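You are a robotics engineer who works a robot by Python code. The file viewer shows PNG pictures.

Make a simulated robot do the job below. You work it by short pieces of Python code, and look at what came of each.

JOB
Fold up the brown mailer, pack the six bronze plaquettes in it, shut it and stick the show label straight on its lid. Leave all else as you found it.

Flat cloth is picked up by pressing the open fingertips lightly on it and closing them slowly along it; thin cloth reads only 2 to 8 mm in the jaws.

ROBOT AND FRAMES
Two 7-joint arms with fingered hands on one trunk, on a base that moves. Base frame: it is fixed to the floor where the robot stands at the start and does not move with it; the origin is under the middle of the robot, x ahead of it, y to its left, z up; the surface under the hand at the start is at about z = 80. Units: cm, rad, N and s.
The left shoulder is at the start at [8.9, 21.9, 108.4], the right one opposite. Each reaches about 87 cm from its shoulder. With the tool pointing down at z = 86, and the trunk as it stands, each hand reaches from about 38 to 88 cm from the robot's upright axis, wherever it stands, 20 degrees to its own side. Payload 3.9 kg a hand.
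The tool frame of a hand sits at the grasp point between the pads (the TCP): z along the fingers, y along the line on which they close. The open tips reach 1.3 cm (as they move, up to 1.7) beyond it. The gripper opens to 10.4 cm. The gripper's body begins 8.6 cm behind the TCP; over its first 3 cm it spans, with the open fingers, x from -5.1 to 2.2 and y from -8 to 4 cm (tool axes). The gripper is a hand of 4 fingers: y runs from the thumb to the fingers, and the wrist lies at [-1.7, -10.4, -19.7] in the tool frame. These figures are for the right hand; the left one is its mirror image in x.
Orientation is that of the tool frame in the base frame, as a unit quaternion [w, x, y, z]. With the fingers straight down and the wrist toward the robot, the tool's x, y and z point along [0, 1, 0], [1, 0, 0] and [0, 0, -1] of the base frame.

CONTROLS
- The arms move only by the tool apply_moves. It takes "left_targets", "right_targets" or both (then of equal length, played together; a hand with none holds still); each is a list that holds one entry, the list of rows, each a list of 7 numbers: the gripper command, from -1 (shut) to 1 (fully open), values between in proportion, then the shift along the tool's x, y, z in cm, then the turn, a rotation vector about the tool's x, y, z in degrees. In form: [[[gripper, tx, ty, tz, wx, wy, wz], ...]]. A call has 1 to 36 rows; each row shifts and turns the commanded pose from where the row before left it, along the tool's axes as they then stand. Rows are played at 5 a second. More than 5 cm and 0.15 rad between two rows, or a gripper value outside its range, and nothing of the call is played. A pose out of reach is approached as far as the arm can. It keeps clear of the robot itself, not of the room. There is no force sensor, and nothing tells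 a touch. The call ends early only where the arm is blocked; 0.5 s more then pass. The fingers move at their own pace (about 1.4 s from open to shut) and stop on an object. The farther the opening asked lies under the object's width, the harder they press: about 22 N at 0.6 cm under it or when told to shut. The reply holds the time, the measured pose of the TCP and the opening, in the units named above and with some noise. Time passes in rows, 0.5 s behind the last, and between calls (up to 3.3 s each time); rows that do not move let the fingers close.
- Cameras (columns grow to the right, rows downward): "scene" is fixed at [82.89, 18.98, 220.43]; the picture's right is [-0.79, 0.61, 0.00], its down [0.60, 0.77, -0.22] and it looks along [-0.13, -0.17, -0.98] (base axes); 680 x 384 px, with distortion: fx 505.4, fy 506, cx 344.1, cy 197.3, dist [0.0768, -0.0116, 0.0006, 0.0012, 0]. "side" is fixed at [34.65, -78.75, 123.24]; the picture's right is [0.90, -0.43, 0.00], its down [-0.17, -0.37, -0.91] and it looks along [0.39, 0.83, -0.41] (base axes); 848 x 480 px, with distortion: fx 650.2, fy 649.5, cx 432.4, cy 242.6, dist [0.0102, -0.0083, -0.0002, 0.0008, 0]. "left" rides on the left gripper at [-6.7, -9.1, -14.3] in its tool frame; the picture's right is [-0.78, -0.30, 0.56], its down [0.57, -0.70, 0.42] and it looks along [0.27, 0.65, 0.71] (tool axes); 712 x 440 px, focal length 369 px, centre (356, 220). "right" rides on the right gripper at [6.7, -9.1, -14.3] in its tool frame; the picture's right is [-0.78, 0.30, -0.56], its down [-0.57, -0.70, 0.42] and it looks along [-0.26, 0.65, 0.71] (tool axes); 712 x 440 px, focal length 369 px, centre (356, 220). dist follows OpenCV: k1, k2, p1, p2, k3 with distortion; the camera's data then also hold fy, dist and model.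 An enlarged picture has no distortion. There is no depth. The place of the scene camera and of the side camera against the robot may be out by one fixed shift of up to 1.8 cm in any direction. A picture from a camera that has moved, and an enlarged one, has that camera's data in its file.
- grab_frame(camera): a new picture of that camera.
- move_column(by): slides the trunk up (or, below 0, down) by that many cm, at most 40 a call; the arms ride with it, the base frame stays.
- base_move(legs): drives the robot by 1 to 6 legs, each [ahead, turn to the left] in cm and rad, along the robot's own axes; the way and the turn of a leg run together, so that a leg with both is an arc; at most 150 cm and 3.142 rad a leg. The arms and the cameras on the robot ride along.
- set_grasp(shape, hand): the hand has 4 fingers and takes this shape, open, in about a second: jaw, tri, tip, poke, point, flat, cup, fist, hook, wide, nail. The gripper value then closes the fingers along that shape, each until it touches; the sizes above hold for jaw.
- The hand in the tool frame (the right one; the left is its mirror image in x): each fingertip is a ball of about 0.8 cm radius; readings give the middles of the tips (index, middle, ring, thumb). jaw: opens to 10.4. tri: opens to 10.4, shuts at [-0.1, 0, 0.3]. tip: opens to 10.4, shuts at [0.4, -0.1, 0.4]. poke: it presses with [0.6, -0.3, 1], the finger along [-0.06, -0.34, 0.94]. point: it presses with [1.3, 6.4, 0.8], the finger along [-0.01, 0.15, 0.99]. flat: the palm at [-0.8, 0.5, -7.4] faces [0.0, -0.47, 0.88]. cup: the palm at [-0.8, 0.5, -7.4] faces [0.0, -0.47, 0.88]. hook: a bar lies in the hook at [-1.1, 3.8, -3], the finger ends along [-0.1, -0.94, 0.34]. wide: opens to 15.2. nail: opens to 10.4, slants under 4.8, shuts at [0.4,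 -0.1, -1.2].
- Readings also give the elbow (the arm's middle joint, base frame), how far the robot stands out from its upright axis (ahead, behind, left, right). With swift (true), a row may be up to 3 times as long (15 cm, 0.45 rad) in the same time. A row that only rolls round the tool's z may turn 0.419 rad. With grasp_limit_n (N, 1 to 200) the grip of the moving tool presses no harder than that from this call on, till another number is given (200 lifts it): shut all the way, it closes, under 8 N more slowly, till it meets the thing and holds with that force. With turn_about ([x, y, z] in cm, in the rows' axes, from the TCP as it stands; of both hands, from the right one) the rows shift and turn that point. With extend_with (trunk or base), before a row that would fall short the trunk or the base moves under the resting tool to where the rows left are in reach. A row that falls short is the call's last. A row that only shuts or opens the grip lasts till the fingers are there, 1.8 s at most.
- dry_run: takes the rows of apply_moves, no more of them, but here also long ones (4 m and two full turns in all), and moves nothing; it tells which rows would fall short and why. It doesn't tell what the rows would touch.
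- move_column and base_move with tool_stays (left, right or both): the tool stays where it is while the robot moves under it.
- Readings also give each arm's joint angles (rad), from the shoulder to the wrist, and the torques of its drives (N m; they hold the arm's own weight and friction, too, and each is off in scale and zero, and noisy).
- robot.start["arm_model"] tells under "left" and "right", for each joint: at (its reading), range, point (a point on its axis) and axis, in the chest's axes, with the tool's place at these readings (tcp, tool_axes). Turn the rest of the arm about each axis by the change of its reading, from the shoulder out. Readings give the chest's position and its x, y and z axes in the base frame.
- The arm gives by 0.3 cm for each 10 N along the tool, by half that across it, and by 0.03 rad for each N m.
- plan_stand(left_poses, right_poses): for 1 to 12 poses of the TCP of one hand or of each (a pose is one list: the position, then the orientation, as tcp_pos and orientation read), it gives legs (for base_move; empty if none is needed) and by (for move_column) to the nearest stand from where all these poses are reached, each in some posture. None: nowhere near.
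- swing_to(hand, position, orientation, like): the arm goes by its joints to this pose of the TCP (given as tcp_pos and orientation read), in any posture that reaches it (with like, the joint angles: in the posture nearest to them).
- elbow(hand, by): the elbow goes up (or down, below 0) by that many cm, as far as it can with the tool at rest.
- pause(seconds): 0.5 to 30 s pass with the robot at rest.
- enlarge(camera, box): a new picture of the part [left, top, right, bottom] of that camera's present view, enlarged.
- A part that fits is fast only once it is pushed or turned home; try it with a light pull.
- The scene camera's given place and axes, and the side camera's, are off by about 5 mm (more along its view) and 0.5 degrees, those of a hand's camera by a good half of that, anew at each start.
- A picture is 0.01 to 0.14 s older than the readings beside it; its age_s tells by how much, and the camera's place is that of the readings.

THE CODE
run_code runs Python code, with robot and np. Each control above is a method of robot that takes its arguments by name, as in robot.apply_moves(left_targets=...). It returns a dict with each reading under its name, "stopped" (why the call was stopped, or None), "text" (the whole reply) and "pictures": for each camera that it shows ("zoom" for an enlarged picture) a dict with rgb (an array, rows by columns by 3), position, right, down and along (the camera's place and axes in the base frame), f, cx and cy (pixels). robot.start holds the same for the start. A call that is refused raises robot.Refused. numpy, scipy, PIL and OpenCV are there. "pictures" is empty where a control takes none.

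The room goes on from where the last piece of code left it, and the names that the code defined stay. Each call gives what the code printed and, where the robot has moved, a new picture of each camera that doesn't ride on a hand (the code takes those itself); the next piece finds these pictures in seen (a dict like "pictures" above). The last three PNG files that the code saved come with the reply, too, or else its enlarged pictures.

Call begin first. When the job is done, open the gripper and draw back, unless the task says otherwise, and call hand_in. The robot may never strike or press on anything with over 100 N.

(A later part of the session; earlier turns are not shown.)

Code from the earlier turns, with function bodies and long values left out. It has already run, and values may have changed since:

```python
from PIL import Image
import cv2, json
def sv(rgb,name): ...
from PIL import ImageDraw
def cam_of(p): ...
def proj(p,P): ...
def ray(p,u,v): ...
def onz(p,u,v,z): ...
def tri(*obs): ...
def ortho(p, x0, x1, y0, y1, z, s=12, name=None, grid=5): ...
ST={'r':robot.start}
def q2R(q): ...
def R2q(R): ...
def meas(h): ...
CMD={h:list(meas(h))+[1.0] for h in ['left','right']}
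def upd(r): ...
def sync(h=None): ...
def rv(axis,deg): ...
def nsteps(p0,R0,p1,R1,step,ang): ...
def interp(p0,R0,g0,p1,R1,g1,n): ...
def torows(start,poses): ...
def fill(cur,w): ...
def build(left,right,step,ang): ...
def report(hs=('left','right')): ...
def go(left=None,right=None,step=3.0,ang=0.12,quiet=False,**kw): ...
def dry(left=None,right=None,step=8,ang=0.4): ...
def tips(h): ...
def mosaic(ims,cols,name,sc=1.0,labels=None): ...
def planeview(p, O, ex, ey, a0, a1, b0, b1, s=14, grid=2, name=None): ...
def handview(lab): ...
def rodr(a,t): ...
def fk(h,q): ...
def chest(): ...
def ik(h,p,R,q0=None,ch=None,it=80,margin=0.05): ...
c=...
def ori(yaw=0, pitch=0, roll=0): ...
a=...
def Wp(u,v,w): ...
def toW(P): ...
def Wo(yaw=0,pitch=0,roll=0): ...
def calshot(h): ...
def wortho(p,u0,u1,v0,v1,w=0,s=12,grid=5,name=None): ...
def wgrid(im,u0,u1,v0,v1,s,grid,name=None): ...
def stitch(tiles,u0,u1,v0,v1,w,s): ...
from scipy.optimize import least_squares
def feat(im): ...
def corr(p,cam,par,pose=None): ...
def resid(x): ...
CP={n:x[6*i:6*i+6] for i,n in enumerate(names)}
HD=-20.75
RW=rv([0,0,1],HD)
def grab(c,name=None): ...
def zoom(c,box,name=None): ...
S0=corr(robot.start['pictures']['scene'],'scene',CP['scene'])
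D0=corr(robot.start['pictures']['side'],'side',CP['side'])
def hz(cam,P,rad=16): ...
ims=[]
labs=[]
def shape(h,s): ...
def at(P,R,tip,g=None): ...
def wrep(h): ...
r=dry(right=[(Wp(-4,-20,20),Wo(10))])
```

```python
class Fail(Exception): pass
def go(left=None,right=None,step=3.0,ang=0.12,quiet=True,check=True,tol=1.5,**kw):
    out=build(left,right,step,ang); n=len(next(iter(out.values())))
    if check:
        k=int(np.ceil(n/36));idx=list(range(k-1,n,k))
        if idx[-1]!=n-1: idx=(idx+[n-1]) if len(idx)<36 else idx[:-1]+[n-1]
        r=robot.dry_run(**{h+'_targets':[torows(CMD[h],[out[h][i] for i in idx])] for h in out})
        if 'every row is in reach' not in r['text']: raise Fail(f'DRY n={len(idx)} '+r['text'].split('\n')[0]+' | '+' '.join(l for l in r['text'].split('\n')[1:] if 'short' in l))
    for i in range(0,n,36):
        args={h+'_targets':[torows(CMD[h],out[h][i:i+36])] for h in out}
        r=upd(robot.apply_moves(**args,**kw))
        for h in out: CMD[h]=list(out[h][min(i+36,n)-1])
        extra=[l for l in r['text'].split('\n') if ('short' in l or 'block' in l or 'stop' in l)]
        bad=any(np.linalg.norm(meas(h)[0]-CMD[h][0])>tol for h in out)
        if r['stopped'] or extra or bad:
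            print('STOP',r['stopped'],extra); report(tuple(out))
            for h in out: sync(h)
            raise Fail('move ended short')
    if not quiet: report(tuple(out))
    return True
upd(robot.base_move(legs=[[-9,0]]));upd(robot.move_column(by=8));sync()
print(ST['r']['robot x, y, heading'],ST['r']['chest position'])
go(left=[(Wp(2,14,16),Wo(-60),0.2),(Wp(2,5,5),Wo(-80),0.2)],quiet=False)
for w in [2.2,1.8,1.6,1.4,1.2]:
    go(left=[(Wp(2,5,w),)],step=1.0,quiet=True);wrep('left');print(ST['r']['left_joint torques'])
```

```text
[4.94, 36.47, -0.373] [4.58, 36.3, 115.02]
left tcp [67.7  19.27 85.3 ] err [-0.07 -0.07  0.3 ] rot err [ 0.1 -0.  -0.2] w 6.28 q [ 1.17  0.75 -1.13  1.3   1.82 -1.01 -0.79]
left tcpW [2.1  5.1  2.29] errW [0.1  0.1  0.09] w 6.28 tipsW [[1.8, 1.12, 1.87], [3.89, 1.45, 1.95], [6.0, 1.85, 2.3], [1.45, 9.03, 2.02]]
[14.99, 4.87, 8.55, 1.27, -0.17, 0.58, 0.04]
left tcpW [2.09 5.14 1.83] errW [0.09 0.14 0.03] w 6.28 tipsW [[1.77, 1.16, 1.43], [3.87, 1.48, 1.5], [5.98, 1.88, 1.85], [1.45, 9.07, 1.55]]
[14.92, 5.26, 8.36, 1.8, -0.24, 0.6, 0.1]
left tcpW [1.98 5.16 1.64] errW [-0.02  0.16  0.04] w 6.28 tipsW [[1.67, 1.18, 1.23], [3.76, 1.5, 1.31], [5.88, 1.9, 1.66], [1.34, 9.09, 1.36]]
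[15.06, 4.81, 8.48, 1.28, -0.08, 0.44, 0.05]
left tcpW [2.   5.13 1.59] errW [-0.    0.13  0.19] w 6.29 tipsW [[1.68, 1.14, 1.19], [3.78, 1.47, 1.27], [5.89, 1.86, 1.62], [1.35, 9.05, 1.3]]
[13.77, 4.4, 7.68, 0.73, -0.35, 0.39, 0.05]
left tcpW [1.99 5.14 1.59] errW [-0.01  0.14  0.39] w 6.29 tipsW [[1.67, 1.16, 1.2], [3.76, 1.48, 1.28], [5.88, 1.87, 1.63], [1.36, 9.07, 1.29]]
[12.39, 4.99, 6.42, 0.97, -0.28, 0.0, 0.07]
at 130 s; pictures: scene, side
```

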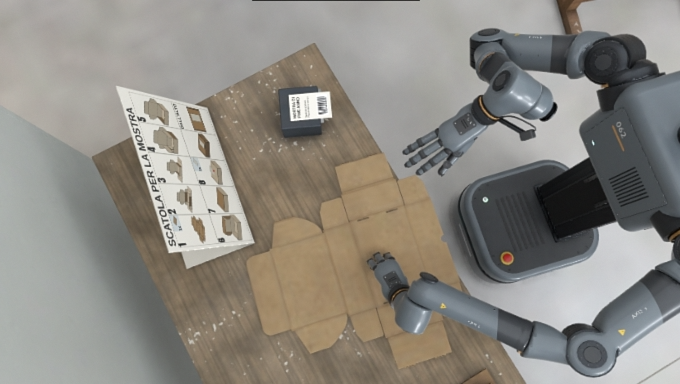

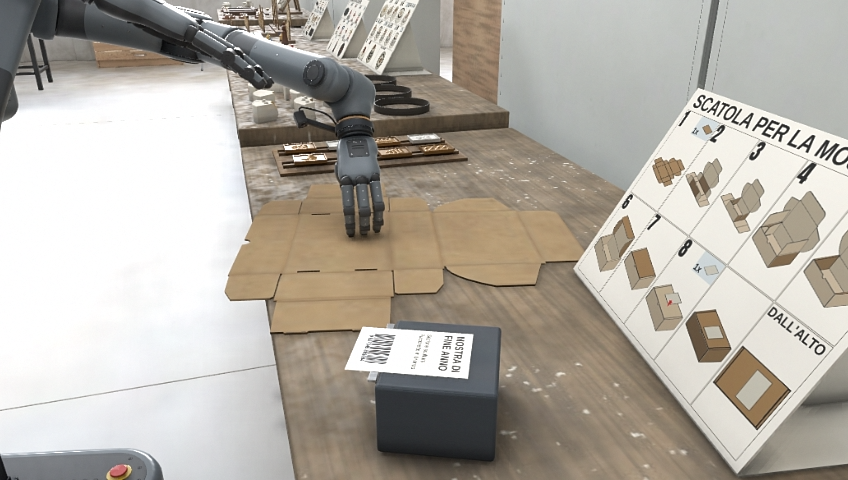

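```python
FM=np.array([-1.05,10.3,-1.55])
Rf=Wo(10,15)
go(right=[at(Wp(-19,-8,8),Rf,FM),at(Wp(-19,-8,-2.8),Rf,FM)])
go(right=[at(Wp(-13.8,-8,-2.8),Rf,FM)],step=1.5);wrep('right')
a=hz('side',Wp(-8,-5,3),14)['rgb']
def fw(th,r=5.8,v=-8,off=1.0):
    t=np.radians(th);return Wp(-8-r*np.cos(t)-off*np.sin(t),v,0.2+r*np.sin(t)-off*np.cos(t))
go(right=[at(fw(th),Rf,FM) for th in range(0,41,10)],step=1.0);wrep('right')
b=hz('side',Wp(-8,-5,3),14)['rgb']
go(right=[at(fw(th),Rf,FM) for th in range(50,91,10)],step=1.0);wrep('right')
c=hz('side',Wp(-8,-5,3),14)['rgb']
mosaic([a,b,c],3,'a.png',0.6)
```

```text
Traceback (most recent call last):
  File "code17", line 4, in <module>
    go(right=[at(Wp(-19,-8,8),Rf,FM),at(Wp(-19,-8,-2.8),Rf,FM)])
    ~~^^^^^^^^^^^^^^^^^^^^^^^^^^^^^^^^^^^^^^^^^^^^^^^^^^^^^^^^^^
  File "code16", line 9, in go
    if 'every row is in reach' not in r['text']: raise Fail(f'DRY n={len(idx)} '+r['text'].split('\n')[0]+' | '+' '.join(l for l in r['text'].split('\n')[1:] if 'short' in l))
                                                 ^^^^^^^^^^^^^^^^^^^^^^^^^^^^^^^^^^^^^^^^^^^^^^^^^^^^^^^^^^^^^^^^^^^^^^^^^^^^^^^^^^^^^^^^^^^^^^^^^^^^^^^^^^^^^^^^^^^^^^^^^^^^^^
Fail: DRY n=13 right hand would fall short: row 1, 2, 3, 4, 5, 6, 7, 8, 9, 10, 11, 12 (row 1: joint 4, 6 at its end (1 is at the shoulder); short by 2.7 cm and 0.035 rad; another posture of the arm reaches the last pose; with extend_with the robot looks for a place from which the rows are in reach) |
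at 130 s; pictures: scene, side
```

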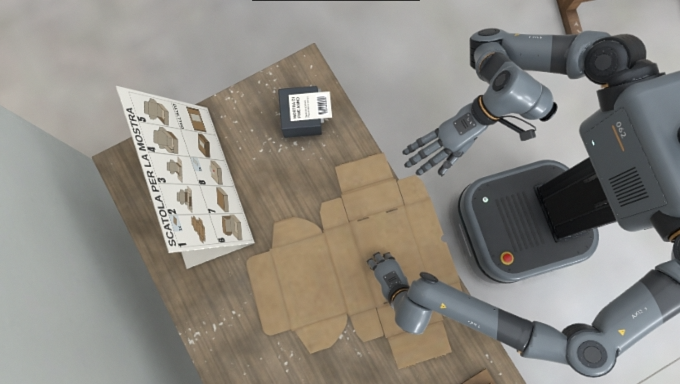

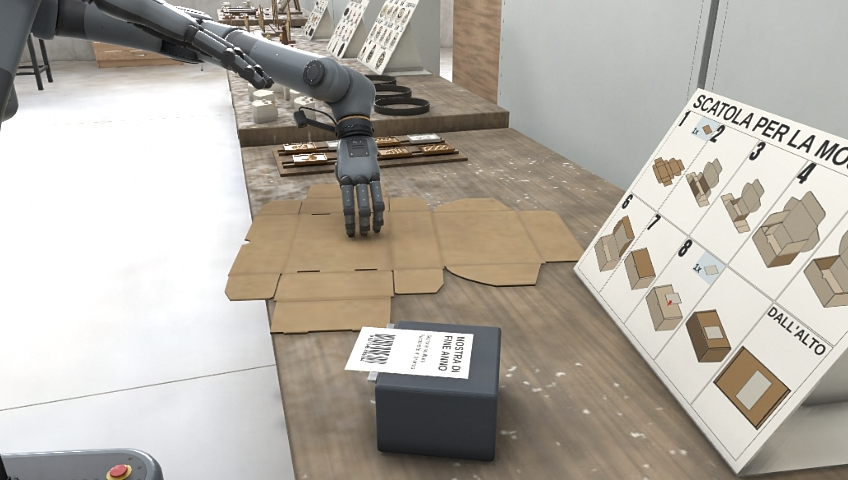

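```python
def ok(left=None,right=None):
    out=build(left,right,4,0.15);n=len(next(iter(out.values())))
    k=int(np.ceil(n/36));idx=list(range(k-1,n,k))
    if idx[-1]!=n-1: idx=(idx+[n-1]) if len(idx)<36 else idx[:-1]+[n-1]
    r=robot.dry_run(**{h+'_targets':[torows(CMD[h],[out[h][i] for i in idx])] for h in out})
    return 'OK' if 'every row is in reach' in r['text'] else f'n={len(idx)} '+r['text'].split('\n')[0][:170]
def fw(th,r=5.8,v=-8,off=1.0):
    t=np.radians(th);return Wp(-8-r*np.cos(t)-off*np.sin(t),v,0.2+r*np.sin(t)-off*np.cos(t))
wrep('right');print(ST['r']['right_joint angles'],ST['r']['right_elbow'])
for yaw,pitch in [(10,15),(25,15),(25,5),(40,15)]:
    Rf=Wo(yaw,pitch)
    path=[at(Wp(-12,-16,12),Wo(yaw,0),FM),at(Wp(-19,-10,3),Rf,FM),at(Wp(-19,-8,-2.8),Rf,FM),at(Wp(-13.8,-8,-2.8),Rf,FM)]+[at(fw(th),Rf,FM) for th in (0,45,90,130)]
    print(yaw,pitch,ok(right=path))
    print([ik('right',p,R)[0].round(2).tolist() for p,R,_ in path[1::2]])
```

```text
right tcpW [-17.3  -16.96  26.37] errW [-0.12 -0.11  0.05] w 0.0 tipsW [[-8.49, -13.78, 28.33], [-6.78, -16.24, 28.23], [-7.11, -19.16, 28.63], [-12.52, -11.87, 30.96]]
[0.613, 0.735, -0.248, 2.508, 0.833, -2.018, 0.857] [14.36, -9.23, 99.71]
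10 15 n=20 right hand would fall short: row 1, 2, 3, 4, 5, 6, 7, 8, 9, 10 (row 1: joint 4, 6 at its end (1 is at the shoulder); short by 3.1 cm and 0.0 rad; another posture of the a
[[-0.6, 0.45, -0.82, 2.39, -0.66, -0.89, 0.71], [-0.42, 0.35, -0.78, 2.11, -0.62, -0.82, 0.77], [-0.37, 0.32, -0.79, 2.28, -0.52, -1.02, 0.63], [-0.02, 0.43, -0.76, 2.16, -0.29, -1.14, 0.76]]
25 15 n=20 right hand would fall short: row 1, 2, 3, 4, 5, 6, 7, 8, 9 (row 1: joint 4, 6 at its end (1 is at the shoulder); short by 2.9 cm and 0.052 rad; another posture of the arm
[[-0.99, -0.35, -0.56, 2.46, 0.06, -1.06, -0.97], [-0.48, 0.33, -0.6, 2.21, -0.1, -0.73, 0.14], [-0.42, 0.33, -0.59, 2.37, -0.06, -0.94, 0.15], [-0.07, 0.48, -0.58, 2.22, 0.09, -1.0, 0.35]]
25 5 n=20 right hand would fall short: row 1, 2, 3, 4, 5, 6, 7, 8, 9 (row 1: joint 4, 6 at its end (1 is at the shoulder); short by 2.9 cm and 0.052 rad; another posture of the arm
[[-0.9, -0.35, -0.63, 2.46, -0.26, -1.27, -0.86], [-0.36, 0.35, -0.62, 2.28, -0.05, -1.06, 0.18], [-0.29, 0.27, -0.59, 2.4, -0.02, -1.29, 0.14], [0.13, 0.64, -0.64, 2.26, 0.27, -1.23, 0.51]]
40 15 n=20 right hand would fall short: row 1, 2, 3, 6, 7, 8, 9 (row 1: joint 4, 6 at its end (1 is at the shoulder); short by 2.3 cm and 0.07 rad; another posture of the arm reache
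[[-0.64, -0.35, -0.22, 2.46, 0.38, -1.36, -0.98], [-0.42, 0.34, -0.4, 2.24, 0.46, -0.86, -0.39], [-0.36, 0.32, -0.37, 2.37, 0.45, -1.05, -0.31], [-0.04, 0.55, -0.41, 2.2, 0.56, -0.98, -0.07]]
at 130 s; pictures: scene, side
```

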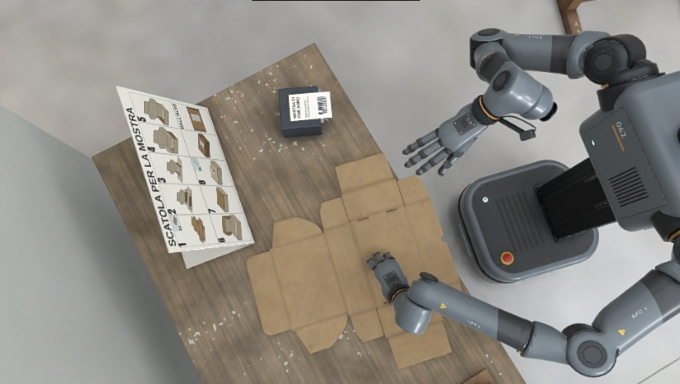

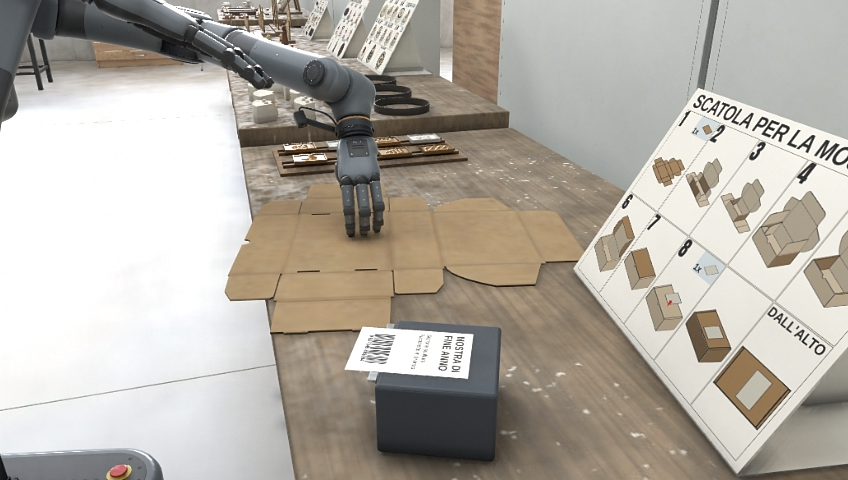

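```python
Rf=Wo(10,15)
path=[at(Wp(2,-22,22),Wo(10,0),FM),at(Wp(-4,-20,7),Rf,FM),at(Wp(-19,-10,3),Rf,FM),at(Wp(-19,-8,-2.8),Rf,FM)]
print(ok(right=path+[at(Wp(-13.8,-8,-2.8),Rf,FM)]+[at(fw(th),Rf,FM) for th in (0,45,90,130)]))
go(right=path)
go(right=[at(Wp(-13.8,-8,-2.8),Rf,FM)],step=1.5);wrep('right')
a=hz('side',Wp(-8,-5,3),14)['rgb']
go(right=[at(fw(th),Rf,FM) for th in range(0,41,10)],step=1.0);wrep('right')
b=hz('side',Wp(-8,-5,3),14)['rgb']
go(right=[at(fw(th),Rf,FM) for th in range(50,91,10)],step=1.0);wrep('right')
c=hz('side',Wp(-8,-5,3),14)['rgb']
mosaic([a,b,c],3,'a.png',0.6)
```

```text
OK
right tcpW [-23.61  -8.79  -6.79] errW [-0.22 -0.16  0.17] w 0.0 tipsW [[-15.64, -5.74, -2.45], [-13.94, -8.19, -2.22], [-14.33, -11.13, -2.06], [-20.23, -3.94, -0.87]]
right tcpW [-23.02  -8.78  -0.95] errW [-0.35 -0.16  0.05] w 0.0 tipsW [[-15.01, -5.79, 3.35], [-13.46, -8.29, 3.2], [-13.83, -11.23, 3.74], [-19.58, -3.98, 4.97]]
right tcpW [-18.68  -8.66   2.13] errW [-0.1  -0.03  0.29] w 0.0 tipsW [[-10.66, -5.65, 6.62], [-9.09, -8.12, 6.88], [-9.34, -10.94, 7.0], [-15.31, -3.82, 8.06]]
at 142 s; pictures: scene, side, a.png
```

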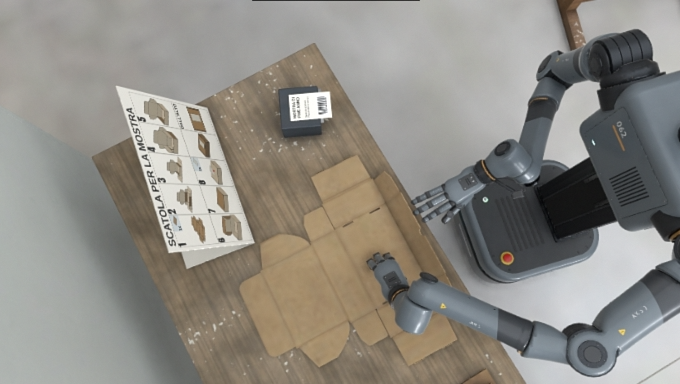

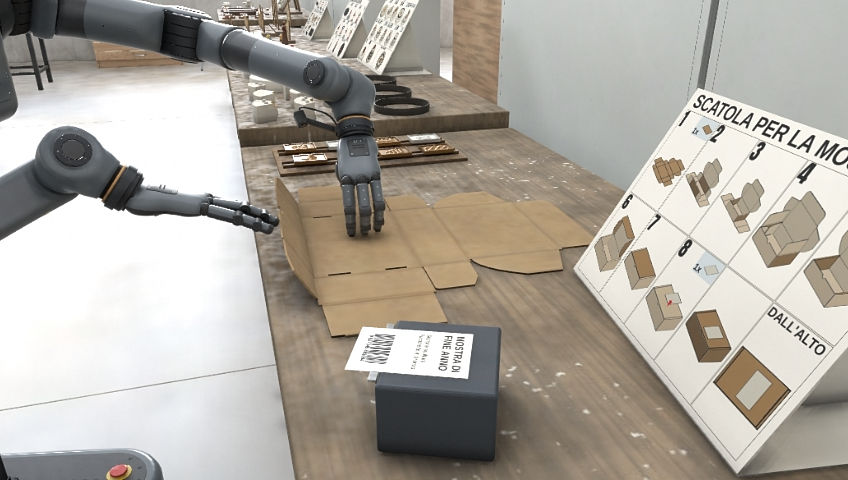

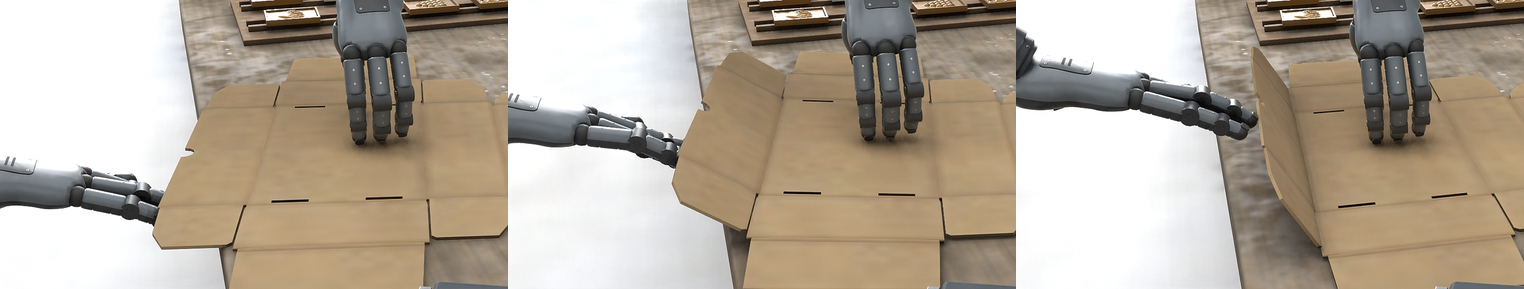

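```python
def mir(pl): return [(u,-v) for u,v in pl]
def miru(pl): return [(-u,v) for u,v in pl]
ear=[(8.3,12.15),(8.3,19.3),(8.75,19.75),(14.1,19.75),(15.35,17.25),(15.6,12.15)]
dust=[(16.15,11.3),(16.35,12.5),(16.95,13.6),(18,14.8),(20.3,16.7),(22.8,18.3),(28.4,18.3),(30.9,11.3)]
sout=[(8.15,12.45),(8.15,20.4),(-8.15,20.4),(-8.15,12.45)]
sstr=[(7.7,20.4),(7.7,21.1),(-7.7,21.1),(-7.7,20.4)]
sinn=[(7.7,21.1),(7.4,28.75),(-7.4,28.75),(-7.7,21.1)]
tuck=[(31.6,10.9),(36.7,10.9),(37.9,10.5),(38.6,9.7),(38.9,8.6),(38.9,-8.6),(38.6,-9.7),(37.9,-10.5),(36.7,-10.9),(31.6,-10.9)]
# name: parent, hinge point, hinge axis (positive = fold up), outline
PAN={'base':(None,None,None,[(8,12.45),(-8,12.45),(-8,-12.45),(8,-12.45)]),
'F':('base',(-8,0),(0,1),[(-8,12.15),(-15.8,12.15),(-15.8,-12.15),(-8,-12.15)]),
'B':('base',(8,0),(0,-1),[(8,12.15),(15.9,12.15),(15.9,-12.15),(8,-12.15)]),
'FL':('F',(0,12.15),(1,0),miru(ear)),'FR':('F',(0,-12.15),(-1,0),mir(miru(ear))),
'BL':('B',(0,12.15),(1,0),ear),'BR':('B',(0,-12.15),(-1,0),mir(ear)),
'Lid':('B',(15.9,0),(0,-1),[(15.9,11.3),(31.6,11.3),(31.6,-11.3),(15.9,-11.3)]),
'DL':('Lid',(0,11.3),(1,0),dust),'DR':('Lid',(0,-11.3),(-1,0),mir(dust)),
'T':('Lid',(31.6,0),(0,-1),tuck),
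'L1':('base',(0,12.45),(1,0),sout),'L2':('L1',(0,20.4),(1,0),sstr),'L3':('L2',(0,21.1),(1,0),sinn),
'R1':('base',(0,-12.45),(-1,0),mir(sout)),'R2':('R1',(0,-20.4),(-1,0),mir(sstr)),'R3':('R2',(0,-21.1),(-1,0),mir(sinn))}
SLOTS=[[(su*2.6,sv_*11.55),(su*5.9,sv_*11.55),(su*5.9,sv_*12.05),(su*2.6,sv_*12.05)] for su in(1,-1) for sv_ in (1,-1)]
BX={k:0.0 for k in list(PAN)[1:]+['u','v','w','yaw','pitch','roll']}
HW=0.17
def frames(s):
    R0=RW@rv([0,0,1],s['yaw'])@rv([0,1,0],s['pitch'])@rv([1,0,0],s['roll']);T={'base':(R0,Wp(s['u'],s['v'],s['w']+HW))}
    for k,(par,hp,ax,_) in PAN.items():
        if par is None: continue
        Rp,tp=T[par];Rh=rodr(np.array([ax[0],ax[1],0.]),np.radians(s[k]));h=np.array([hp[0],hp[1],0.])
        T[k]=(Rp@Rh,tp+Rp@(h-Rh@h))
    return T
def PP(k,u,v,n=0.0,s=None,T=None):
    R,t=(T or frames(s or BX))[k];return t+R@np.array([u,v,n],float)
def Bp(u,v,w,s=None): return PP('base',u,v,w-HW,s)
def Bo(yaw=0,pitch=0,roll=0): return Wo(yaw+BX['yaw'],pitch,roll)
def toB(P):
    R,t=frames(BX)['base'];return (np.asarray(P)-t)@R+[0,0,HW]
def overlay(p,s=None,name=None,sc=1.0,tipsof=(),col=(0,255,0,170)):
    s=s or BX;T=frames(s);I=Image.fromarray(np.asarray(p['rgb']).astype(np.uint8))
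    if sc!=1:I=I.resize((int(I.width*sc),int(I.height*sc)),Image.LANCZOS)
    D=ImageDraw.Draw(I,'RGBA')
    for k,pl in [(k,v[3]) for k,v in PAN.items()]+[('base',sl) for sl in SLOTS]:
        P=np.array([PP(k,u,v,0.1,T=T) for u,v in pl])
        if ((P-p['position'])@p['along']).min()<1: continue
        uv=(proj(p,P)+.5)*sc-.5;D.line([tuple(x) for x in uv]+[tuple(uv[0])],fill=col,width=1)
    for h in tipsof:
        for t in (proj(p,tips(h))+.5)*sc-.5: D.ellipse([t[0]-2,t[1]-2,t[0]+2,t[1]+2],fill=(255,255,0))
    if name:I.save(name)
    return I
from matplotlib.path import Path as MPath
```

```text
Traceback (most recent call last):
  File "code20", line 49, in <module>
    from matplotlib.path import Path as MPath
ModuleNotFoundError: No module named 'matplotlib'
at 142 s; pictures: none, as the robot has not moved
```

```python
from scipy.ndimage import map_coordinates
def inconv(pl,q,m=0.0):
    pl=np.array(pl);a=pl;b=np.roll(pl,-1,0);e=b-a;e=e/np.linalg.norm(e,axis=1,keepdims=True)
    c=e[None,:,0]*(q[:,None,1]-a[None,:,1])-e[None,:,1]*(q[:,None,0]-a[None,:,0])
    return (c>m).all(1)|(c<-m).all(1)
def hinge_edge(k,a,b):
    # True if this edge is a crease (own or a child's)
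    for kk,(par,hp,ax,_) in PAN.items():
        if par is not None and (kk==k or par==k):
            n=np.array([ax[1],-ax[0]]);
            if abs((np.array(a)-hp)@n)<0.05 and abs((np.array(b)-hp)@n)<0.05: return True
    return False
SAMP=[]
for k,(par,hp,ax,pl) in PAN.items():
    for a,b in zip(pl,pl[1:]+pl[:1]):
        if hinge_edge(k,a,b): continue
        a_,b_=np.array(a,float),np.array(b,float);L=np.linalg.norm(b_-a_);n=max(1,int(L/0.8))
        for i in range(n): SAMP.append((k,a_+(b_-a_)*(i+.5)/n,(b_-a_)/L))
for sl in SLOTS:
    for a,b in zip(sl,sl[1:]+sl[:1]):
        a_,b_=np.array(a,float),np.array(b,float);L=np.linalg.norm(b_-a_);n=4 if L>1 else 2
        for i in range(n): SAMP.append(('base',a_+(b_-a_)*(i+.5)/n,(b_-a_)/L))
SK=np.array([s[0] for s in SAMP]);SP=np.array([[*s[1],0.08] for s in SAMP]);SD=np.array([[*s[2],0] for s in SAMP])
def samp3(s):
    T=frames(s);P=np.zeros_like(SP);Dv=np.zeros_like(SP)
    for k,(R,t) in T.items():
        m=SK==k;P[m]=SP[m]@R.T+t;Dv[m]=SD[m]@R.T
    return P,Dv,T
def visible(p,P,T):
    vis=np.ones(len(P),bool);c=p['position']
    for k,(R,t) in T.items():
        o=(c-t)@R;d=(P-c)@R
        with np.errstate(all='ignore'): lam=-o[2]/d[:,2]
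        q=o[:2]+lam[:,None]*d[:,:2];L=np.linalg.norm(d,axis=1)
        vis&=~((lam>0)&((1-lam)*L>0.5)&inconv(PAN[k][3],np.nan_to_num(q),-0.15)&(SK!=k))
    return vis
def efit(pics,free,s=None,rngs=(1.5,1.0,0.6,0.35,0.25),only=None,verbose=True):
    s=dict(s or BX);imgs=[cv2.GaussianBlur(np.log(np.asarray(p['rgb']).astype(np.float32)+12),(0,0),1.2) for p in pics]
    for rg in rngs:
        P,Dv,T=samp3(s);M=[]
        for p,im in zip(pics,imgs):
            z=(P-p['position'])@p['along'];uv=proj(p,P);t=proj(p,P+0.2*Dv)-uv;t/=np.linalg.norm(t,axis=1,keepdims=True)+1e-9;n=np.stack([-t[:,1],t[:,0]],1)
            k=p['f']/z;H,W=im.shape[:2]
            good=visible(p,P,T)&(z>3)&(uv[:,0]>4)&(uv[:,0]<W-5)&(uv[:,1]>4)&(uv[:,1]<H-5)
            if only: good&=np.isin(SK,only)
            offs=np.linspace(-rg,rg,41);prof=0
            for sh in (-0.25,0,0.25):
                Q=uv[:,None]+(offs[None,:,None]*n[:,None]+sh*t[:,None])*k[:,None,None]
                prof=prof+np.stack([map_coordinates(im[...,c],[Q[...,1],Q[...,0]],order=1,mode='nearest') for c in range(3)],-1)/3
            g=np.gradient(prof,axis=1)/((offs[1]-offs[0])*k[:,None,None]);G=np.abs(g.mean(2))+1.5*np.abs(g[...,0]-g[...,2])
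            G2=np.minimum(G,0.06)*np.exp(-0.5*(offs/rg)**2)+0.1*G;j=G2.argmax(1);ii=np.arange(len(j))
            warm=(prof[...,0]-prof[...,2]);hand=(np.maximum(warm[ii,np.clip(j-8,0,40)],warm[ii,np.clip(j+8,0,40)])<0.22)
            good&=(G[ii,j]>0.012)&(j>0)&(j<40)&~hand
            M.append((p,np.where(good)[0],uv+n*(offs[j]*k)[:,None],n,k))
        x0=np.array([s[f] for f in free]);pr=np.array([3. if f in 'uvw' else 30. for f in free])
        def res(x):
            s2=dict(s);s2.update(zip(free,x));P2=samp3(s2)[0]
            return np.concatenate([((proj(p,P2[i])-q[i])*n[i]).sum(1)/k[i] for p,i,q,n,k in M]+[(x-x0)/pr*0.3])
        so=least_squares(res,x0,loss='cauchy',f_scale=max(0.08,rg/4));s.update(zip(free,[float(v) for v in so.x]))
    if verbose: print({f:round(s[f],1 if f not in 'uvw' else 2) for f in free},'n',[len(m[1]) for m in M],'med',np.median(np.abs(so.fun)).round(3))
    return s
def views(c=None,rs=30,rd=20):
    c=Bp(6,0,3) if c is None else c
    return [hz('scene',c,rs),hz('side',c,rd)]
def show(pics,s=None,name='ov.png',tipsof=('left','right'),sc=1.0):
    mosaic([overlay(p,s,tipsof=tipsof,sc=sc) for p in pics],2,name)
V=views()
BX.update(yaw=10,u=0.5,F=68)
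BX=efit(V,['u','v','yaw','F']);BX=efit(V,['u','v','yaw','F','FL','FR'],rngs=(0.6,0.3))
show(V)
```

```text
{'u': 2.39, 'v': -0.75, 'yaw': 10.2, 'F': 58.6} n [332, 321] med 0.024
{'u': 2.4, 'v': -0.76, 'yaw': 10.2, 'F': 58.4, 'FL': 2.0, 'FR': 0.5} n [332, 315] med 0.028
at 142 s; pictures: ov.png
```

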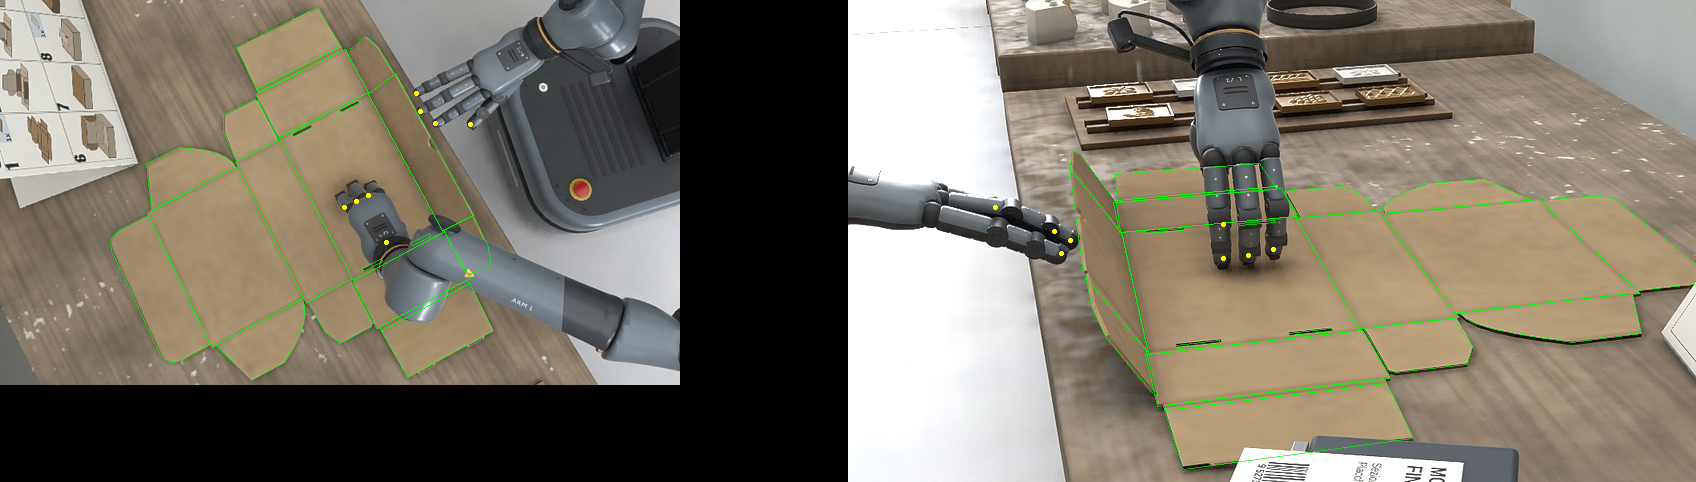

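```python
print(ST['r']['right_joint torques'])
go(right=[at(Wp(-11,-8,5),Rf,FM)],step=1);wrep('right');print(ST['r']['right_joint torques'])
go(right=[at(Wp(-17,-6,4),Rf,FM)],step=2);wrep('right');print(ST['r']['right_joint torques'])
upd(robot.pause(seconds=1))
V=views()
def scan(pics,key,vals,only,s=None):
    s=dict(s or BX);imgs=[cv2.GaussianBlur(np.log(np.asarray(p['rgb']).astype(np.float32)+12),(0,0),1.5) for p in pics]
    Gs=[(cv2.Sobel(i,-1,1,0)/8,cv2.Sobel(i,-1,0,1)/8) for i in imgs];sc=[]
    for v in vals:
        s[key]=v;P,Dv,T=samp3(s);tot=0
        for p,(gx,gy) in zip(pics,Gs):
            uv=proj(p,P);t=proj(p,P+0.2*Dv)-uv;t/=np.linalg.norm(t,axis=1,keepdims=True)+1e-9;H,W=gx.shape[:2]
            m=visible(p,P,T)&np.isin(SK,only)&(uv[:,0]>1)&(uv[:,0]<W-2)&(uv[:,1]>1)&(uv[:,1]<H-2)
            i=uv[m].round().astype(int);g=gx[i[:,1],i[:,0]]*(-t[m,1:2])+gy[i[:,1],i[:,0]]*t[m,0:1]
            tot+=np.minimum(np.abs(g.mean(1))+1.5*np.abs(g[:,0]-g[:,2]),0.04).sum()
        sc.append(tot)
    return float(vals[int(np.argmax(sc))])
BX['F']=scan(V,'F',np.arange(0,120,1.5),['F','FL','FR'])
BX=efit(V,['u','v','yaw','F','FL','FR'],rngs=(0.6,0.3))
show(V,sc=0.8)
```

```text
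[7.6, -1.77, 2.93, 8.34, -1.63, 1.83, 0.09]
right tcpW [-20.66  -8.64   1.03] errW [-0.07 -0.02  0.19] w 0.0 tipsW [[-12.65, -5.6, 5.51], [-10.73, -8.01, 5.97], [-11.34, -10.93, 5.9], [-17.3, -3.78, 6.95]]
[4.57, -0.21, 2.31, 8.44, -1.19, 0.78, 0.11]
right tcpW [-26.55  -6.83   0.07] errW [ 0.04 -0.21  0.23] w 0.0 tipsW [[-18.54, -3.79, 4.55], [-16.89, -6.09, 4.67], [-17.24, -9.12, 4.94], [-23.19, -1.97, 5.99]]
[2.34, -1.41, 0.98, 8.19, -1.19, 0.66, 0.06]
{'u': 2.41, 'v': -0.76, 'yaw': 10.2, 'F': 30.8, 'FL': 2.0, 'FR': 1.1} n [330, 325] med 0.025
at 145 s; pictures: scene, side, ov.png
```

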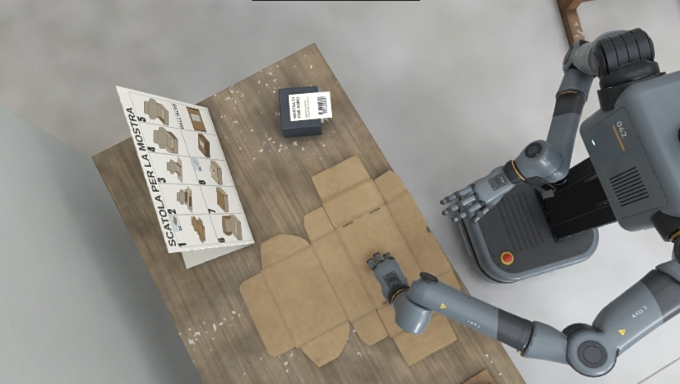

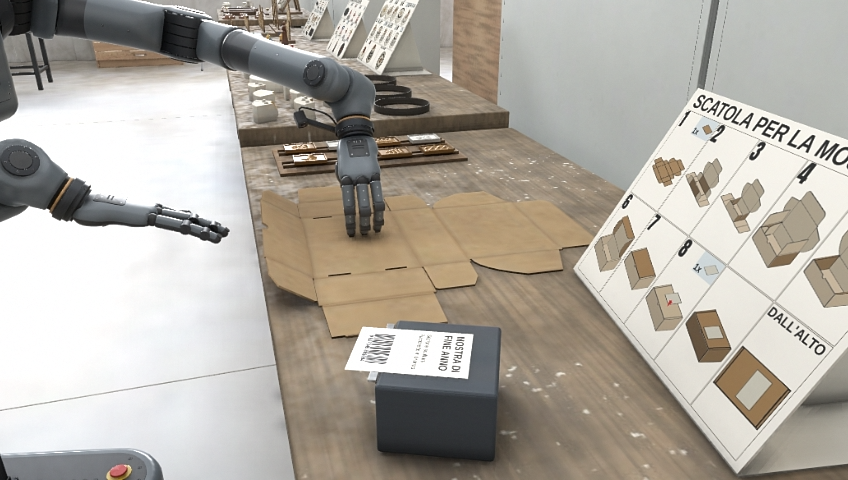

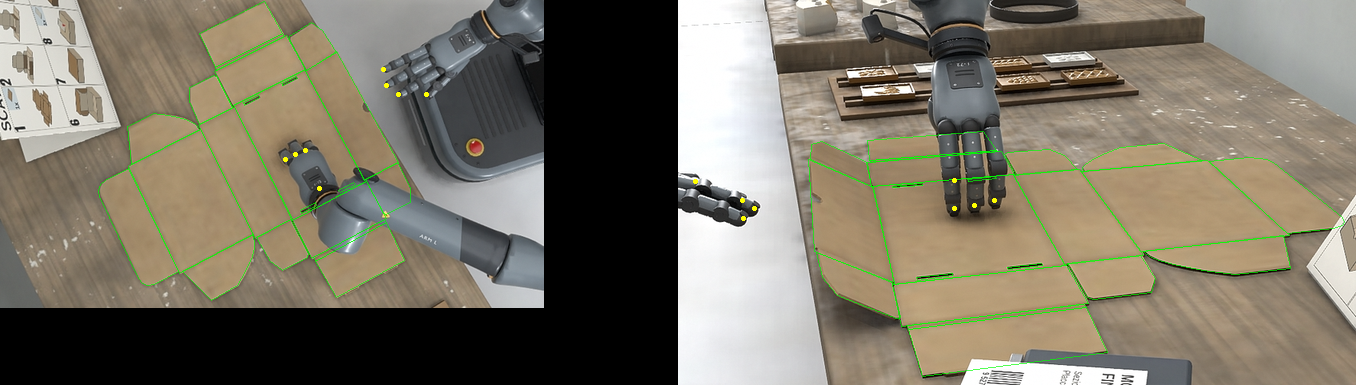

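```python
def brep(h):
    p,R=meas(h);print(h,'tcpB',toB(p),'err',(p-CMD[h][0])@frames(BX)['base'][0],'w',ST['r'][h+'_width'],'tipsB',toB(tips(h)).round(1).tolist())
p,R=meas('left')
go(left=[(CMD['left'][0]+[0,0,3],)],step=1.5)
go(left=[(Bp(1.5,1.5,4),Bo(-90),0.9),(None,None,0.9)])
go(left=[(Bp(1.5,1.5,1.9),)],step=1);t0=np.array(ST['r']['left_joint torques'])
def force(h,t0):
    q=ST['r'][h+'_joint angles'];x,Rx,P,A=fk(h,q);c,C=chest();J=np.cross(A,x-P)/100
    d=np.array(ST['r'][h+'_joint torques'])-t0
    return (C@np.linalg.lstsq(J,-d,rcond=None)[0]).round(1)
for w in [1.2,0.8,0.5]:
    go(left=[(Bp(1.5,1.5,w),)],step=0.5);brep('left');print(force('left',t0))
```

```text
left tcpB [1.47 1.54 1.44] err [-0.03  0.04  0.24] w 9.5 tipsB [[0.2, -4.3, 1.0], [2.6, -4.2, 1.1], [5.0, -4.1, 1.4], [1.5, 7.4, 1.2]]
[ 1.2 -0.3  4.4]
left tcpB [1.54 1.54 1.46] err [0.04 0.04 0.66] w 9.47 tipsB [[0.3, -4.3, 1.1], [2.6, -4.2, 1.3], [5.0, -4.1, 1.5], [1.6, 7.3, 1.2]]
[-1.6  1.8 10.3]
left tcpB [1.53 1.57 1.45] err [0.03 0.07 0.95] w 9.49 tipsB [[0.3, -4.2, 1.1], [2.6, -4.3, 1.2], [5.0, -4.1, 1.5], [1.5, 7.4, 1.1]]
[ 0.3  0.4 12.8]
at 150 s; pictures: scene, side
```

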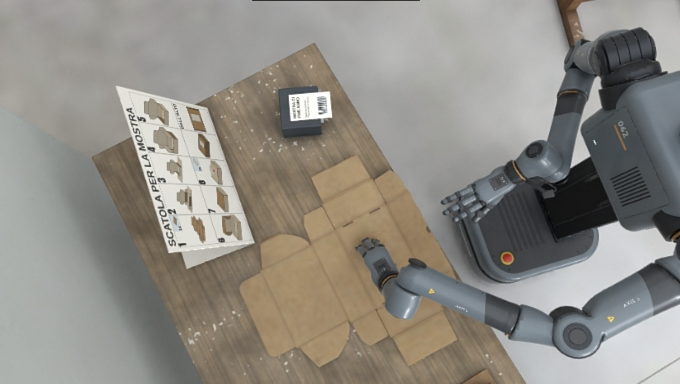

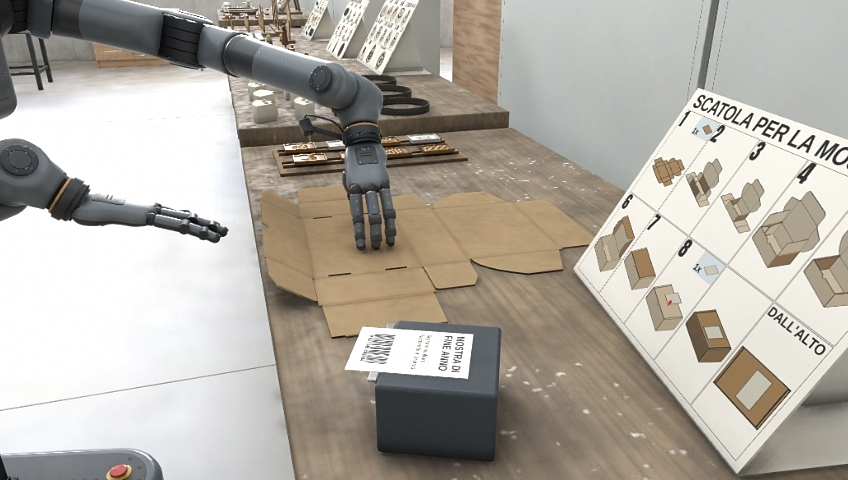

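```python
go(left=[(Bp(1.5,1.5,0.3),)],step=0.5)
def fw(th,r=5.8,v=-2,off=1.0):
    t=np.radians(th);return Bp(-8-r*np.cos(t)-off*np.sin(t),v,0.2+r*np.sin(t)-off*np.cos(t))
Rf=Bo(0,15)
go(right=[at(Bp(-18.5,-2,1.6),Rf,FM),at(Bp(-14,-2,1.6),Rf,FM)],step=2)
go(right=[at(fw(th),Rf,FM) for th in range(30,61,10)]+[at(fw(th),Bo(0,15-(th-60)/4),FM) for th in range(70,121,10)],step=1.0);brep('right')
V=views(Bp(0,0,3),24,16)
BX['F']=scan(V,'F',np.arange(60,140,1.5),['F','FL','FR']);BX=efit(V,['u','v','yaw','F','FL','FR'],rngs=(1,0.6,0.3))
show(V,sc=0.8)
go(right=[at(fw(90),Bo(0,0),FM),at(Bp(-15,-2,6),Bo(0,0),FM)],step=1.5)
V=views(Bp(0,0,3),24,16)
BX['F']=scan(V,'F',np.arange(40,120,1.5),['F','FL','FR']);BX=efit(V,['u','v','yaw','F','FL','FR'],rngs=(0.6,0.3))
```

```text
right tcpB [-16.39  -1.06   4.43] err [-0.12 -0.11  0.26] w 0.0 tipsB [[-7.1, 0.6, 6.6], [-5.6, -2.1, 6.8], [-6.7, -4.9, 6.9], [-10.9, 3.2, 9.1]]
{'u': 2.47, 'v': -0.8, 'yaw': 10.3, 'F': 116.8, 'FL': -1.7, 'FR': -2.1} n [244, 214] med 0.032
{'u': 2.49, 'v': -0.78, 'yaw': 10.3, 'F': 77.5, 'FL': 0.4, 'FR': -1.9} n [239, 242] med 0.028
at 161 s; pictures: scene, side, ov.png
```

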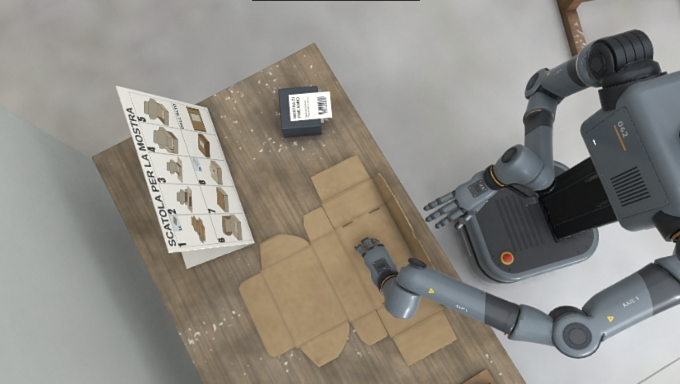

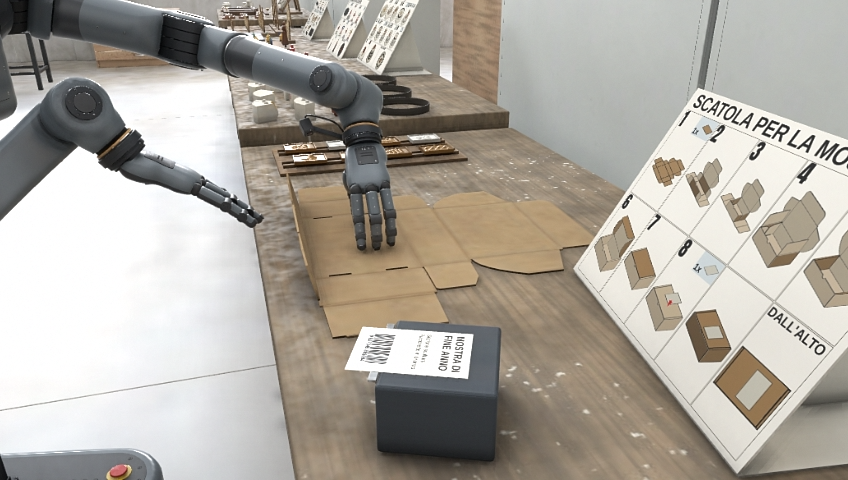

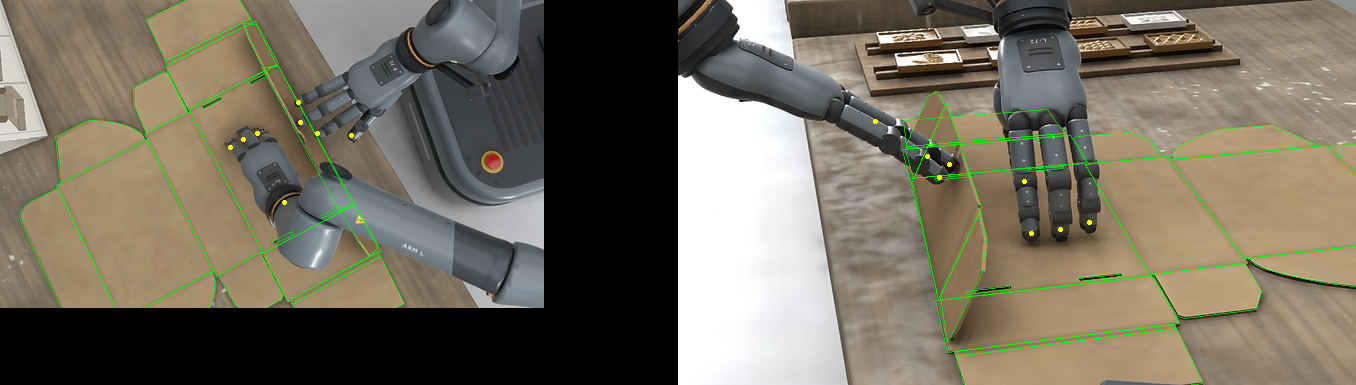

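```python
go(right=[at(fw(80),Bo(0,0),FM)],step=2)
go(right=[at(fw(th),Bo(0,0-max(0,th-110)/2),FM) for th in [90,100,110,120,128,135]],step=1.0);brep('right')
V=views(Bp(0,0,3),24,16)
BX['F']=scan(V,'F',np.arange(60,150,1.5),['F','FL','FR']);BX=efit(V,['u','v','yaw','F','FL','FR'],rngs=(1,0.6,0.3))
go(right=[at(fw(100),Bo(0,0),FM),at(Bp(-15,-2,6),Bo(0,0),FM)],step=1.5)
for k in range(3):
    V=views(Bp(0,0,3),24,16)
    BX['F']=scan(V,'F',np.arange(40,120,1.5),['F','FL','FR']);BX=efit(V,['u','v','yaw','F','FL','FR'],rngs=(0.6,0.3))
    upd(robot.pause(seconds=10))
show(V,sc=0.8)
```

```text
right tcpB [-15.19  -0.99   5.92] err [-0.19 -0.04  0.2 ] w 0.0 tipsB [[-5.6, 0.6, 6.1], [-4.5, -2.1, 5.5], [-5.2, -4.9, 6.3], [-8.8, 3.2, 9.3]]
{'u': 2.46, 'v': -0.81, 'yaw': 10.3, 'F': 131.4, 'FL': -2.7, 'FR': -2.2} n [238, 213] med 0.032
{'u': 2.46, 'v': -0.8, 'yaw': 10.3, 'F': 96.2, 'FL': -2.0, 'FR': -1.4} n [234, 236] med 0.034
{'u': 2.47, 'v': -0.8, 'yaw': 10.3, 'F': 95.7, 'FL': -1.9, 'FR': -2.9} n [237, 233] med 0.033
{'u': 2.46, 'v': -0.8, 'yaw': 10.3, 'F': 96.2, 'FL': -1.8, 'FR': -1.7} n [236, 235] med 0.032
at 208 s; pictures: scene, side, ov.png
```

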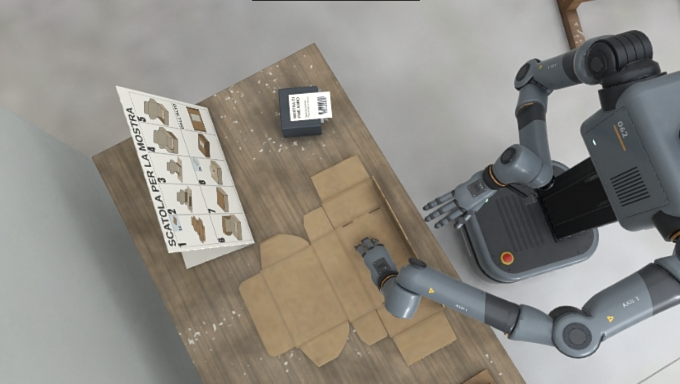

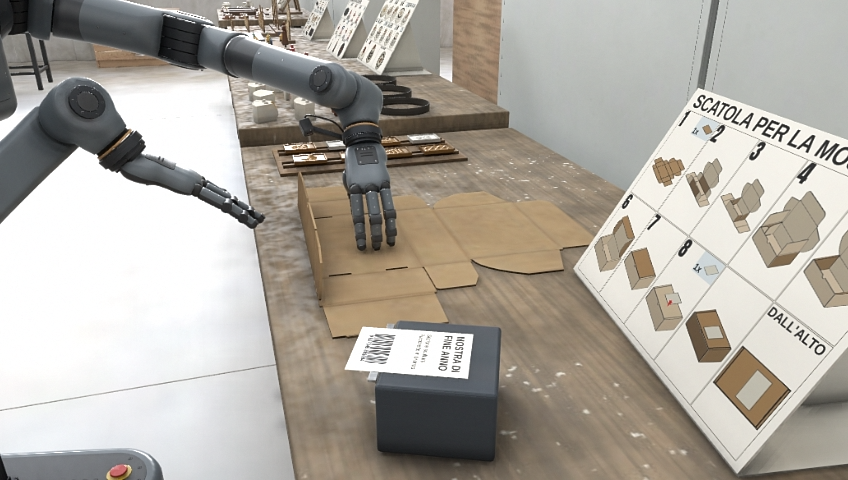

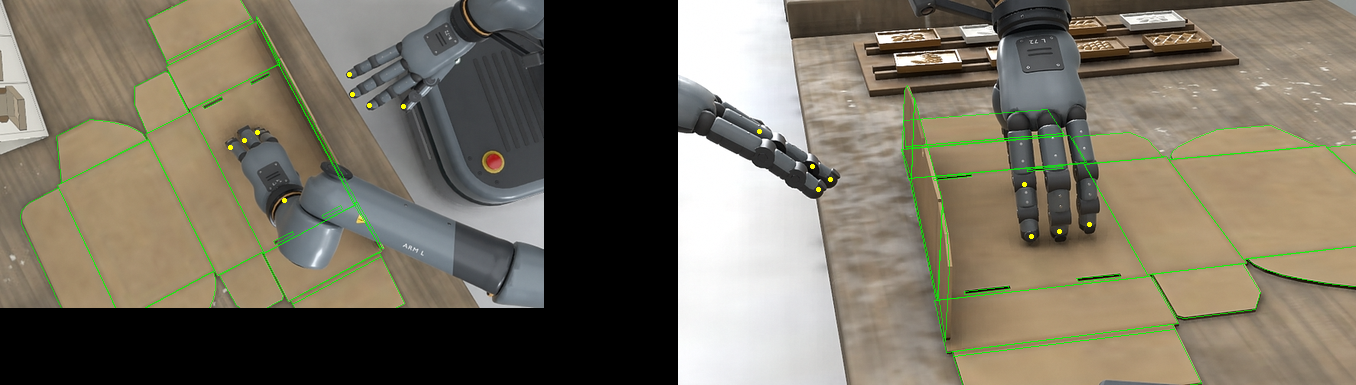

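```python
print('card BL',tri((S0,254,243),(D0,575,270)),'TL',tri((S0,168,253),(D0,698,88)),'BR',tri((S0,208,106),(D0,738,475)))
cBL=tri((S0,254,243),(D0,575,270))[0];cTL=tri((S0,168,253),(D0,698,88))[0];cBR=tri((S0,208,106),(D0,738,475))[0]
print('in B',toB(cBL),toB(cTL),toB(cBR))
zs=zoom('scene',[265,75,345,145]);zd=zoom('side',[335,305,515,470])
mosaic([zs['rgb'],zd['rgb']],2,'disp.png')
print('rack',[toB(onz(D0,u,v,80.3)) for u,v in [(280,176),(467,160),(273,150)]],[onz(D0,u,v,80.3) for u,v in [(280,176),(467,160),(273,150)]])
print('edge',[toB(onz(S0,u,v,80)) for u,v in [(318,45),(400,175),(520,375)]])
```

```text
card BL (array([ 91.95, -10.39,  80.36]), [0.14, 0.14]) TL (array([106.5 , -14.62, 106.87]), [0.08, 0.08]) BR (array([ 79.05, -51.15,  80.81]), [0.22, 0.22])
in B [ 29.77 -19.03   0.36] [ 44.85 -20.54  26.87] [ 24.51 -61.46   0.81]
rack [array([-10.33,  38.28,   0.3 ]), array([31.91, 39.96,  0.3 ]), array([-10.93,  59.39,   0.3 ])] [array([62.96, 53.27, 80.3 ]), array([104.79,  47.23,  80.3 ]), array([66.22, 74.14, 80.3 ])]
edge [array([-13.15, -64.55,  -0.  ]), array([-15.77, -17.56,  -0.  ]), array([-17.39,  43.76,  -0.  ])]
at 211 s; pictures: disp.png
```

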